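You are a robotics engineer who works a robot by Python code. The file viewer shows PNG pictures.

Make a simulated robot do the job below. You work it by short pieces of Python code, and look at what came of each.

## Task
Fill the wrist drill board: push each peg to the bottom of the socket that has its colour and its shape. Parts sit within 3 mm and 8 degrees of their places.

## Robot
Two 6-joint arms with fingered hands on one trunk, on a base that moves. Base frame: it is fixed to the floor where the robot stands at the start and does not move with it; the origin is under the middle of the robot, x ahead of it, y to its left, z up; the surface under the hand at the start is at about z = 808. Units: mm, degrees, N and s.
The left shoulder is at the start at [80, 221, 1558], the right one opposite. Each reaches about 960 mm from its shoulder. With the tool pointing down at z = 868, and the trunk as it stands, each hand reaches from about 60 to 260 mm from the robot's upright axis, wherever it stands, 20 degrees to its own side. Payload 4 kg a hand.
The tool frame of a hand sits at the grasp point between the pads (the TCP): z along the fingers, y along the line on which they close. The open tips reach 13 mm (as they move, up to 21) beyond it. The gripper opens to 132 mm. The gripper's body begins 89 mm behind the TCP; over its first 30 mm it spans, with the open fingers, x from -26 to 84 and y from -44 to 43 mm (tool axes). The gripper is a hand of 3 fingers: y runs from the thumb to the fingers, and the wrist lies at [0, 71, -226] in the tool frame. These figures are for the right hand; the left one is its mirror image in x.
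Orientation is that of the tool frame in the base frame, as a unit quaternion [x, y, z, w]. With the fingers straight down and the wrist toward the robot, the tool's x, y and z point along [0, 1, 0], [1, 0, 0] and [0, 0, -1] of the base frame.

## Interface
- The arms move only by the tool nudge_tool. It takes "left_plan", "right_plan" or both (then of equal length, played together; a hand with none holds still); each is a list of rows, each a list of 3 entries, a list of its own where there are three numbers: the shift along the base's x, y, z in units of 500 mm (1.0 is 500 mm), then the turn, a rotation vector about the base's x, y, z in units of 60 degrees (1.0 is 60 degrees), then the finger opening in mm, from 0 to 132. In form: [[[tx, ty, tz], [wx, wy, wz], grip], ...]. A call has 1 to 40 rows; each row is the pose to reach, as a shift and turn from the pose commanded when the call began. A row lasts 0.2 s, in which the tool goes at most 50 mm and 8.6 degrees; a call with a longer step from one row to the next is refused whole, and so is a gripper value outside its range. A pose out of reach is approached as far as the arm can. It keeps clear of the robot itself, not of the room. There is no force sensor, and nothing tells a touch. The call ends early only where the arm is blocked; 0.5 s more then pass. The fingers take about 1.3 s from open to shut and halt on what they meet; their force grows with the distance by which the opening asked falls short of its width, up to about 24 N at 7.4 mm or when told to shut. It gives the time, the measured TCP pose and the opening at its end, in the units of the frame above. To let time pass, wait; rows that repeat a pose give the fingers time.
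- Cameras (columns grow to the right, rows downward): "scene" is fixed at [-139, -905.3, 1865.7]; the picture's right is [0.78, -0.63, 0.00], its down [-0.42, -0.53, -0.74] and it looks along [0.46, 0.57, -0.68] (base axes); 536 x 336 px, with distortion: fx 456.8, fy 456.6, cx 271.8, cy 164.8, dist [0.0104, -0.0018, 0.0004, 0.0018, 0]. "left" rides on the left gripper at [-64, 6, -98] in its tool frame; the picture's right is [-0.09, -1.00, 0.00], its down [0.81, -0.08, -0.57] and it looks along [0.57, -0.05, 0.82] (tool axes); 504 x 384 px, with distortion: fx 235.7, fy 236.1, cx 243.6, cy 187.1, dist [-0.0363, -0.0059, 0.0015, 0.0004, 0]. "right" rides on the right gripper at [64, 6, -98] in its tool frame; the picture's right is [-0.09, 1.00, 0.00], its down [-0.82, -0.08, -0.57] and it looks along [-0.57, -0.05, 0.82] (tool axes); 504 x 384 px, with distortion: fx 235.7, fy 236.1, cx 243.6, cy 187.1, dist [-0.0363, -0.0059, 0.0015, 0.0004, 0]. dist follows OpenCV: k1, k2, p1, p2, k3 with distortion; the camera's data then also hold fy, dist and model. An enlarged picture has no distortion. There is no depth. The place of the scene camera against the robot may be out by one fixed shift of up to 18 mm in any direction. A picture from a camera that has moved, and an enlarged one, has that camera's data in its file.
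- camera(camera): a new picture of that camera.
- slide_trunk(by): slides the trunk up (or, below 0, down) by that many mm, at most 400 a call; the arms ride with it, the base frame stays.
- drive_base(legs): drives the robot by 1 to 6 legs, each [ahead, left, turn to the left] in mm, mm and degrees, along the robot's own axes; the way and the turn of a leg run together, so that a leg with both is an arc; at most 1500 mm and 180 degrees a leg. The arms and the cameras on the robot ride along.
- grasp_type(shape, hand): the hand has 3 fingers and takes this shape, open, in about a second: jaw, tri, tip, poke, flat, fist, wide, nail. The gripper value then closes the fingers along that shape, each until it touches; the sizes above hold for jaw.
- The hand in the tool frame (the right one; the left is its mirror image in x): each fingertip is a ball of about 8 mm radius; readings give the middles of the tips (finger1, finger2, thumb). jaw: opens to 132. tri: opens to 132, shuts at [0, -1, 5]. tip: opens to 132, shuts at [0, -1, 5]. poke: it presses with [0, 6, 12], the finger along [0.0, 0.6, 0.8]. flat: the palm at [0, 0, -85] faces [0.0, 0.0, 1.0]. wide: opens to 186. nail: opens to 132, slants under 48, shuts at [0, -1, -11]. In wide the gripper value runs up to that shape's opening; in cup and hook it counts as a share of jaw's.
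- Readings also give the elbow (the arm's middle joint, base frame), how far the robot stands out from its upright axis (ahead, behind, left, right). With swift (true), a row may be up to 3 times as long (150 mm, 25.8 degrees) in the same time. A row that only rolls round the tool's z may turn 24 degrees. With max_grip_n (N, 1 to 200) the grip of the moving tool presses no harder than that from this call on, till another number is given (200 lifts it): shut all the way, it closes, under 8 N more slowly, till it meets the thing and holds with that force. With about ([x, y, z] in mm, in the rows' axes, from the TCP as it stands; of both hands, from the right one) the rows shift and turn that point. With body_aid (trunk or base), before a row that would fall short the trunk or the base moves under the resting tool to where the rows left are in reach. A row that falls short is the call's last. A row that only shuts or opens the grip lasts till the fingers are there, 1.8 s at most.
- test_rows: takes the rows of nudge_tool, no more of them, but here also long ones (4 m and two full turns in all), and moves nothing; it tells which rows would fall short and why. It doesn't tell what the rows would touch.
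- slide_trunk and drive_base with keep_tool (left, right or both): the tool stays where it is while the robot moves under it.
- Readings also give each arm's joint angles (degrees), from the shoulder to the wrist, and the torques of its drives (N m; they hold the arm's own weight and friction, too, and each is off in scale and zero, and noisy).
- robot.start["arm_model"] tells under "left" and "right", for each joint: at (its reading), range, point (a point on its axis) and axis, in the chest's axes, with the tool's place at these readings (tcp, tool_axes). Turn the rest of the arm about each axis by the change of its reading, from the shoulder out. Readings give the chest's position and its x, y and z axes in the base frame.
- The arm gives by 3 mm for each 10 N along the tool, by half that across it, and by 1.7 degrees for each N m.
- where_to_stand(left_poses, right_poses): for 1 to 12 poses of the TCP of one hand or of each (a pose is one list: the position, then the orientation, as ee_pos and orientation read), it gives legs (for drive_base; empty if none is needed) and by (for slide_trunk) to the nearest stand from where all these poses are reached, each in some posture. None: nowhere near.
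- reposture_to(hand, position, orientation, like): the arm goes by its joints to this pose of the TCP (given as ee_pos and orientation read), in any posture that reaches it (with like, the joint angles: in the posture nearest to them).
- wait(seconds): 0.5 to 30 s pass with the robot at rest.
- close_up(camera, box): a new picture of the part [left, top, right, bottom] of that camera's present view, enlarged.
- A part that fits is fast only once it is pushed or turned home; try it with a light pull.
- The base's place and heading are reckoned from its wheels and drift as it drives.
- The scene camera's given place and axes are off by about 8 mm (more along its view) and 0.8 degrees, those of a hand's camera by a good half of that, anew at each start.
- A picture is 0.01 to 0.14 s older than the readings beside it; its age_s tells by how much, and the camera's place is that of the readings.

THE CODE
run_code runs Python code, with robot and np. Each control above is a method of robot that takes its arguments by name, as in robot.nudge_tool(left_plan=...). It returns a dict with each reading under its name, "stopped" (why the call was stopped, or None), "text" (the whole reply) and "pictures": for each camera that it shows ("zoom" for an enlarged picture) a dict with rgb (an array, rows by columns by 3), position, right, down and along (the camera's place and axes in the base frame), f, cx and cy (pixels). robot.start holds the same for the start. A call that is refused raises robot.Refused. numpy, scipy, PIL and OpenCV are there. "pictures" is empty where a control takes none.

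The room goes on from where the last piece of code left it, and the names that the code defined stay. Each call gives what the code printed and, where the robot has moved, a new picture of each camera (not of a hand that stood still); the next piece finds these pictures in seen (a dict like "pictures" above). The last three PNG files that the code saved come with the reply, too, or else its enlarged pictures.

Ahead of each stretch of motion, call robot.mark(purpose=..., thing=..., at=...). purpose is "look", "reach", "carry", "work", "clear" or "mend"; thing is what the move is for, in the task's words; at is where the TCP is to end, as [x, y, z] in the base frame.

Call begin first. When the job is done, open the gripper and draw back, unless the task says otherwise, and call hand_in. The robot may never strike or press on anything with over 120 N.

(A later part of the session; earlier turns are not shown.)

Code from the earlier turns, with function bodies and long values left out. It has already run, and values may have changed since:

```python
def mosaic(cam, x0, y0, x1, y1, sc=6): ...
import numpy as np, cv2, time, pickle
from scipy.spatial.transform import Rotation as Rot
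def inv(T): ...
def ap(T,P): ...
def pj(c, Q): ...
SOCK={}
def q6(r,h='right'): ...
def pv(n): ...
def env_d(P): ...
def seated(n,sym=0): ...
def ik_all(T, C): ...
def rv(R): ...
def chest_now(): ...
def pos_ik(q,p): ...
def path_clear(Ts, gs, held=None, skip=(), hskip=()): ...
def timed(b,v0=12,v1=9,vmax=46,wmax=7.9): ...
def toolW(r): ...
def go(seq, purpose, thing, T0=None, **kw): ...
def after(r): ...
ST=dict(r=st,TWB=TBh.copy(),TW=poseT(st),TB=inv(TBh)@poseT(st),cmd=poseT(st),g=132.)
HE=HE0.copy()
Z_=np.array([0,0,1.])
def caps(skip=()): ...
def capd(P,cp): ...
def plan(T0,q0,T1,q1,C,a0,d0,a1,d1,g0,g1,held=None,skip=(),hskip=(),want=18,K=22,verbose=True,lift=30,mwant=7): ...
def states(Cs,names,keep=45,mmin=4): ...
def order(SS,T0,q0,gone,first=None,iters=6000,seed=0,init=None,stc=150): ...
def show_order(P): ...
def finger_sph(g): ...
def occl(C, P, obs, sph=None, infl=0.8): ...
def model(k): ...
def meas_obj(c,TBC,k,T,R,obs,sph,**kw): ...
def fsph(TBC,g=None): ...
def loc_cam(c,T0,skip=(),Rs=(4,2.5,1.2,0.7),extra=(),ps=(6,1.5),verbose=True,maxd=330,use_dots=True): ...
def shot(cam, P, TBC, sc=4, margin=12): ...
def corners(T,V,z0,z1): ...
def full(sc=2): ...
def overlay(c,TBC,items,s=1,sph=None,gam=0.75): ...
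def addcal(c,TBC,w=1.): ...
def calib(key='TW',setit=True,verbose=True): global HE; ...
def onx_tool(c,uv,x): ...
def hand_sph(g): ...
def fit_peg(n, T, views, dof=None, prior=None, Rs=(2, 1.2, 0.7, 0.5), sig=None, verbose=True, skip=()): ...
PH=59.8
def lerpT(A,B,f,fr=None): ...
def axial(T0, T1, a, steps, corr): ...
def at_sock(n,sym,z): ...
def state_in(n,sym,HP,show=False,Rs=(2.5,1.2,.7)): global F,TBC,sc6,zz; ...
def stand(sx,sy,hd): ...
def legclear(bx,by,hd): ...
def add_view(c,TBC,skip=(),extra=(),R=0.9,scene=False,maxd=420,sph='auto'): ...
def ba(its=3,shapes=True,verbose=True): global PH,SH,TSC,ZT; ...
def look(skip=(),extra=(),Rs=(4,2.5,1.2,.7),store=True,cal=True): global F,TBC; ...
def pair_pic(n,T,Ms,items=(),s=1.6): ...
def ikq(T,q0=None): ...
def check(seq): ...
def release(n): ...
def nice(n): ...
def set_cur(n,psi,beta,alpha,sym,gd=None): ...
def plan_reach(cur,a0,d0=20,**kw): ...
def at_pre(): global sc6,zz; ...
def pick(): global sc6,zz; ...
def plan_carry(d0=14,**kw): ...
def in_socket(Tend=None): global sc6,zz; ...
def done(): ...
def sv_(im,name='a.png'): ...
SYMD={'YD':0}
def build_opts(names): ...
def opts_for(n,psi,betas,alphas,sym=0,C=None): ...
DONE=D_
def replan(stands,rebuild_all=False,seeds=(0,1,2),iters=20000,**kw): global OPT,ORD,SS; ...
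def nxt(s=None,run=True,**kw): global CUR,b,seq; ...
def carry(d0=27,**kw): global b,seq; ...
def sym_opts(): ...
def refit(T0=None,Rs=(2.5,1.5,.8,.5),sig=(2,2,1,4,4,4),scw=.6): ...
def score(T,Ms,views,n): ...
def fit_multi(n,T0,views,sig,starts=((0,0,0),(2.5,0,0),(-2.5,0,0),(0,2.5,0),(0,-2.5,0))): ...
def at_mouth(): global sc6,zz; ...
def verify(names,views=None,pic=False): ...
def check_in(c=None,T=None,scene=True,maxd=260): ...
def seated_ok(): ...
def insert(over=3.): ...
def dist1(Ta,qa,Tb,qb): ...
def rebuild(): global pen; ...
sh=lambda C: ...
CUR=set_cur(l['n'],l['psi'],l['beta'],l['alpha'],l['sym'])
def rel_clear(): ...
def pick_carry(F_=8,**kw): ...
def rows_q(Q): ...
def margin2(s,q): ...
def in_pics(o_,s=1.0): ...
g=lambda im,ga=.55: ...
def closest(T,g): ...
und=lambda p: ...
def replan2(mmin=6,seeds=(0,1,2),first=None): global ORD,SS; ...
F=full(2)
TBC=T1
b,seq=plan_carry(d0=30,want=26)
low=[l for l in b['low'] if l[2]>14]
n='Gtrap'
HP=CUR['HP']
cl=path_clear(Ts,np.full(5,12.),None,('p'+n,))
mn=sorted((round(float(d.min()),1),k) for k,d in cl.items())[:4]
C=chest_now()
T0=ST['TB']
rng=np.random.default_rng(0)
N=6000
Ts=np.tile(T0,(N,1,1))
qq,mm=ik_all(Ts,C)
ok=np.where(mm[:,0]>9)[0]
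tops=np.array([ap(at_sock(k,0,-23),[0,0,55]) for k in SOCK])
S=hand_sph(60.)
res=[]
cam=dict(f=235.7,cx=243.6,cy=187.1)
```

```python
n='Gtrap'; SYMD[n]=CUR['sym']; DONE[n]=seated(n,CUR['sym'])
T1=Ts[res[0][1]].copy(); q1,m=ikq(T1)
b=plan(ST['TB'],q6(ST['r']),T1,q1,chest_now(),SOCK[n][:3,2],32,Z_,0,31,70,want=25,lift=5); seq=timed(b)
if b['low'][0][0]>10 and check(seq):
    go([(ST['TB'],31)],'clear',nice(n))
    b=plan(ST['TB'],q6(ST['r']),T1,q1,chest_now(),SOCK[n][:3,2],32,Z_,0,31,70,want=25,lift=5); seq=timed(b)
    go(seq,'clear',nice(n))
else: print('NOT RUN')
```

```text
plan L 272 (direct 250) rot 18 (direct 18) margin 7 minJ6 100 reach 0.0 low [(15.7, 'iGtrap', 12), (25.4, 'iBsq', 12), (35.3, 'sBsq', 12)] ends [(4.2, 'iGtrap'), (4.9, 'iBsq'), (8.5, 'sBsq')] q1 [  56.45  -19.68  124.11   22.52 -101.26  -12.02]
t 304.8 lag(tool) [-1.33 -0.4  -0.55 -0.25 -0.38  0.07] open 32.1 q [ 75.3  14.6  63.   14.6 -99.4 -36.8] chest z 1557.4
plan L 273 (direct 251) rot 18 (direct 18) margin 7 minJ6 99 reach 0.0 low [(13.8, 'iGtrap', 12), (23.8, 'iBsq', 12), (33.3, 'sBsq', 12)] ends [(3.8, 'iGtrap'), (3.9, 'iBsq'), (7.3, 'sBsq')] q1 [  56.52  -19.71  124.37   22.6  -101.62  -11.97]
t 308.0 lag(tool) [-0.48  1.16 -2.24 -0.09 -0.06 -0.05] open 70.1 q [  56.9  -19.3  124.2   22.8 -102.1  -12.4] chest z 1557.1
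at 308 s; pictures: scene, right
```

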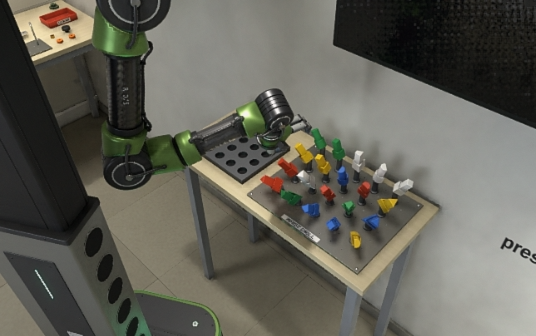

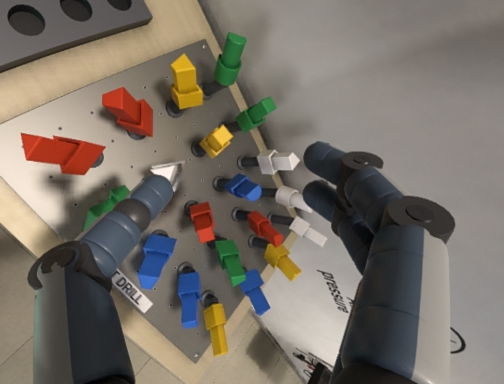

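```python
look(store=False)
o_=check_in(maxd=450)
print(sorted(set(DONE)), len(DONE))
a=overlay(F,TBC,[('p'+k,DONE[k],pv(k),23,PH) for k in DONE],2)
sv_(a[40:1500,60:1400],'a.png')
m=mosaic('scene',250,120,430,260); print(type(m))
sv_(m['rgb'] if isinstance(m,dict) else m,'b.png')
```

```text
loc: dots 34 objs 12 n 293 med 0.10 in 0.89 d(tool) [0.22 0.29 0.5  0.16 0.04 0.07]
  in: YD score 30 [  1.12   1.41 -21.94   2.94  -0.19   0.18]
  in: Ytrap score 36 [ -2.51   1.41 -21.98   0.96   2.11  -0.14]
  in: Gsq score 41 [ -0.27  -0.16 -22.81  -0.08   0.37   2.03]
  in: Bsq score 29 [ -0.31  -0.89 -21.85  -2.     0.42  -0.17]
  in: BD score 31 [  0.14  -0.08 -22.63  -0.06  -0.15   0.66]
  in: Btrap score 31 [ -0.3    0.77 -22.78   0.34   0.25  -0.23]
  in: RD score 31 [  0.17   0.31 -22.41   0.9    0.71   1.89]
  in: Rtri score 39 [  0.64  -0.05 -23.18   0.53  -0.45   0.3 ]
  in: Rsq score 34 [ -1.12  -0.49 -22.73  -0.43   1.78  -1.4 ]
  in: Ysq score 35 [ -0.35   0.03 -22.89   0.13  -0.05   0.25]
  in: Wtrap score 25 [  1.06  -0.7  -22.89  -0.39  -1.45  -0.36]
  in: Ytri score 35 [  0.64  -0.27 -21.99   0.15  -0.05   0.7 ]
  in: Rtrap score 36 [  0.09   0.36 -23.23  -0.08   0.06   1.05]
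  in: Btri score 30 [ -0.57  -1.14 -21.88  -0.18  -0.54   0.4 ]
  in: Gtri score 23 [  0.66  -0.01 -22.42   0.18   0.4    1.08]
  in: GD score 31 [  0.39  -0.02 -22.42   0.39  -0.17   1.38]
  in: Gtrap score 29 [ -1.95  -0.42 -21.82  -0.14   3.17  -0.02]
['BD', 'Bsq', 'Btrap', 'Btri', 'GD', 'Gsq', 'Gtrap', 'Gtri', 'RD', 'Rsq', 'Rtrap', 'Rtri', 'WD', 'Wsq', 'Wtrap', 'Wtri', 'YD', 'Ysq', 'Ytrap', 'Ytri'] 20
<class 'dict'>
at 308 s; pictures: a.png, b.png
```

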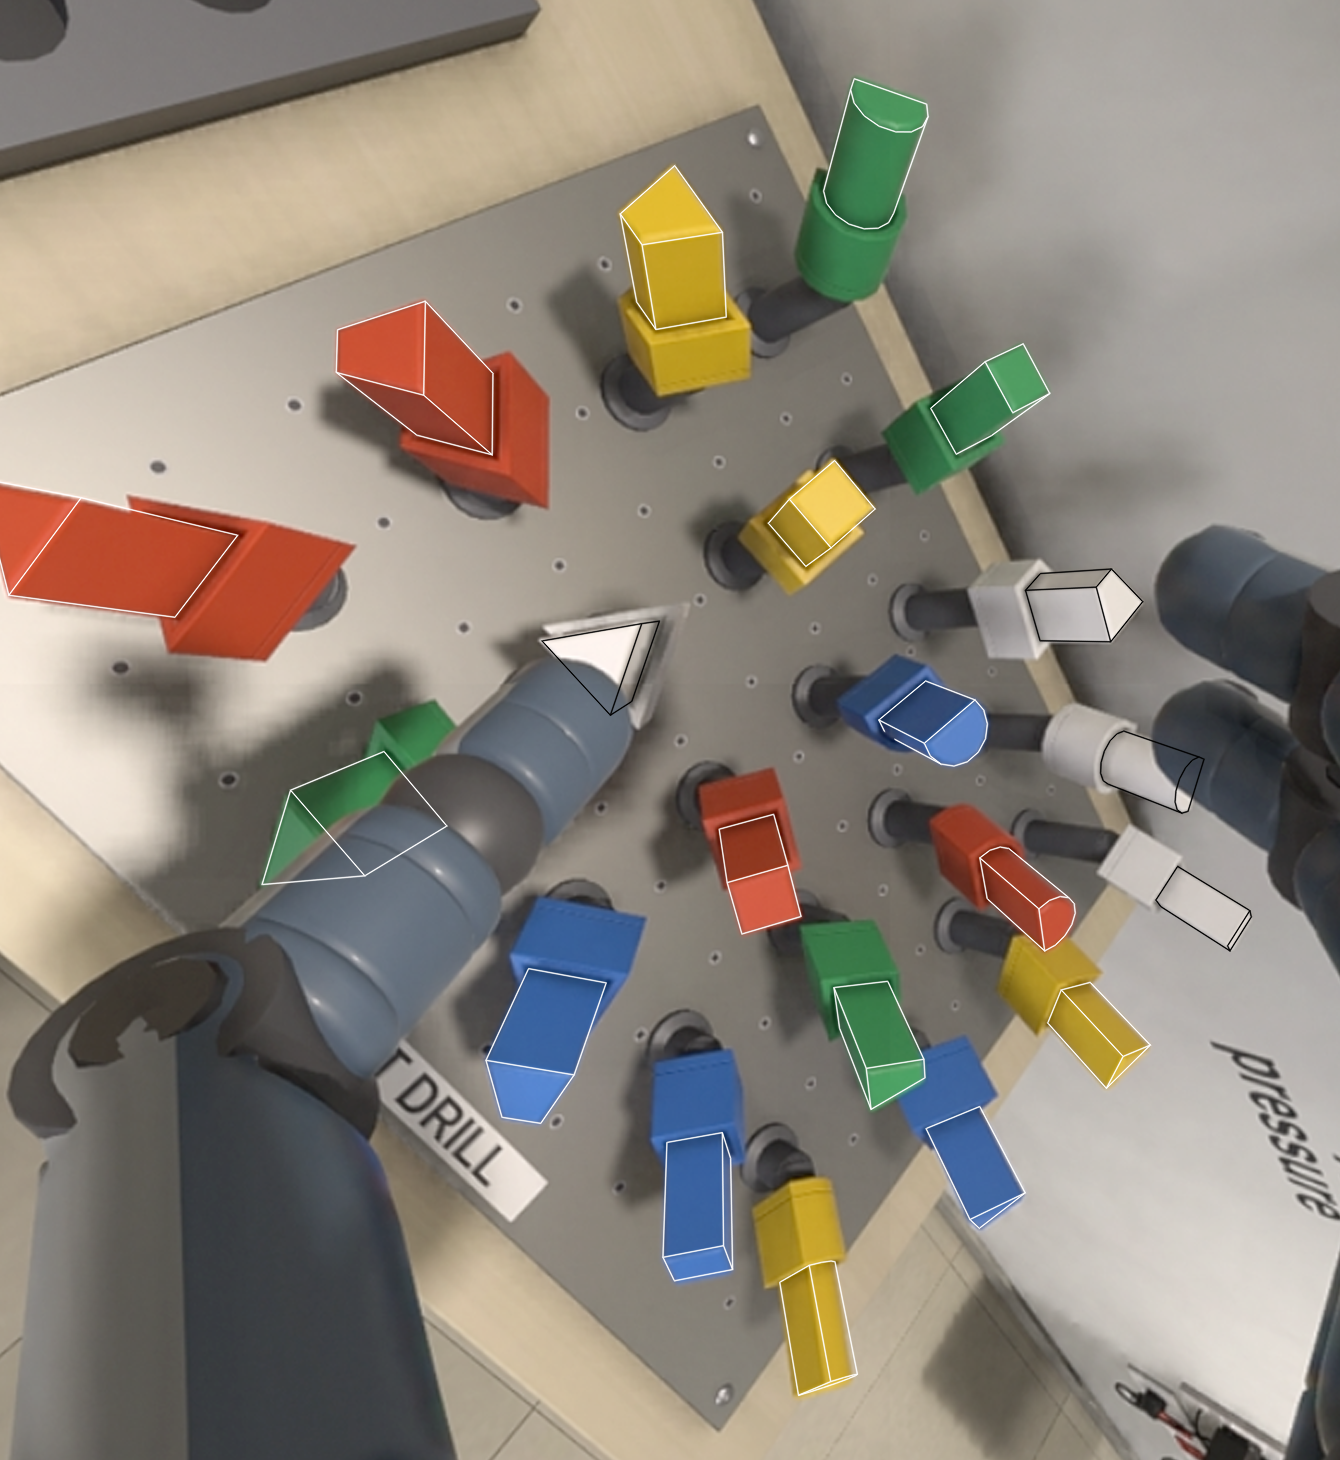

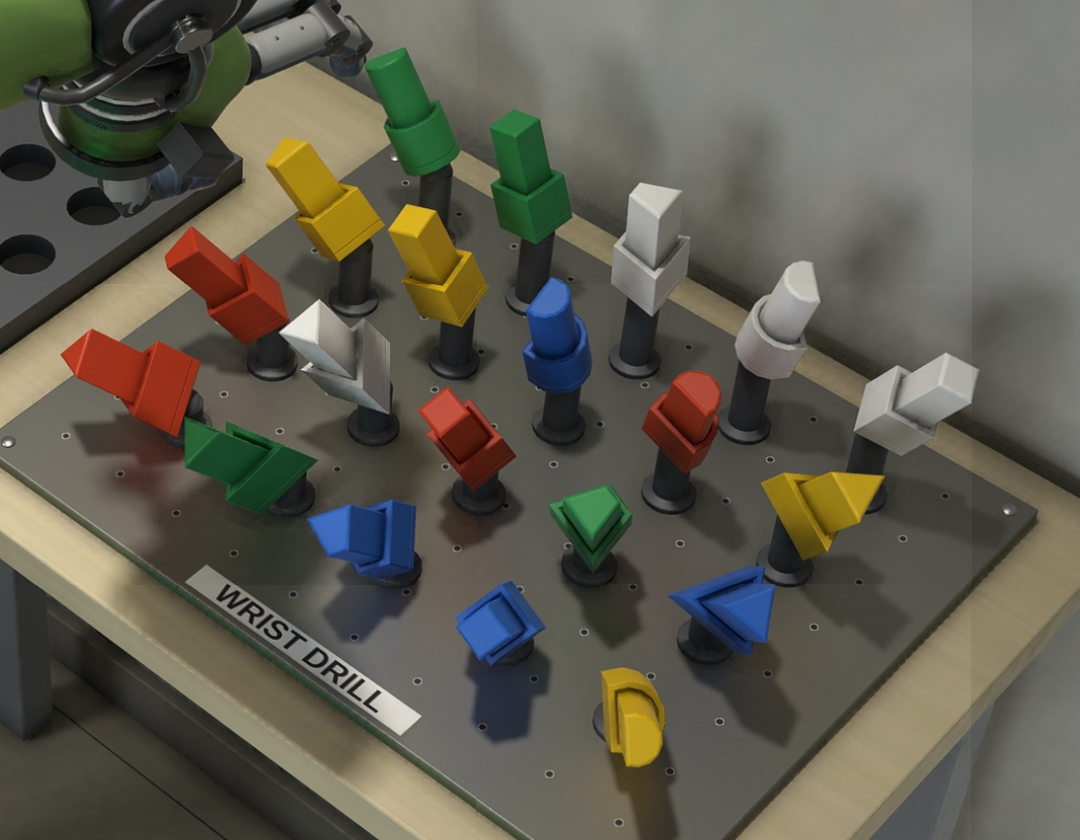

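```python
ims=verify(['Wtri','WD','Wsq'])
sv_(np.hstack(ims),'a.png')
```

```text
Wtri score 21 [ -0.1   -0.97 -21.97  -0.22   0.24  -0.  ]
WD score 23 [  0.1   -0.04 -22.46   0.05  -0.27  -1.69]
Wsq score 26 [  0.57  -0.02 -23.12   0.35  -0.15   1.33]
at 308 s; pictures: a.png
```

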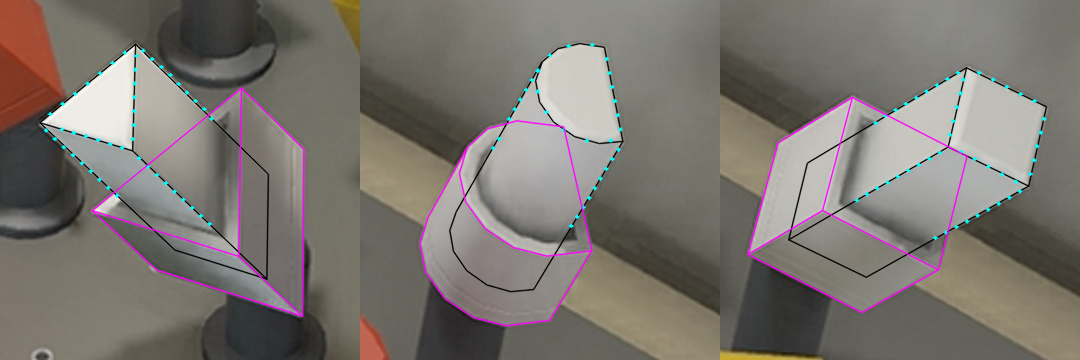

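Request:
hand_in()

```text
Handed in.
```

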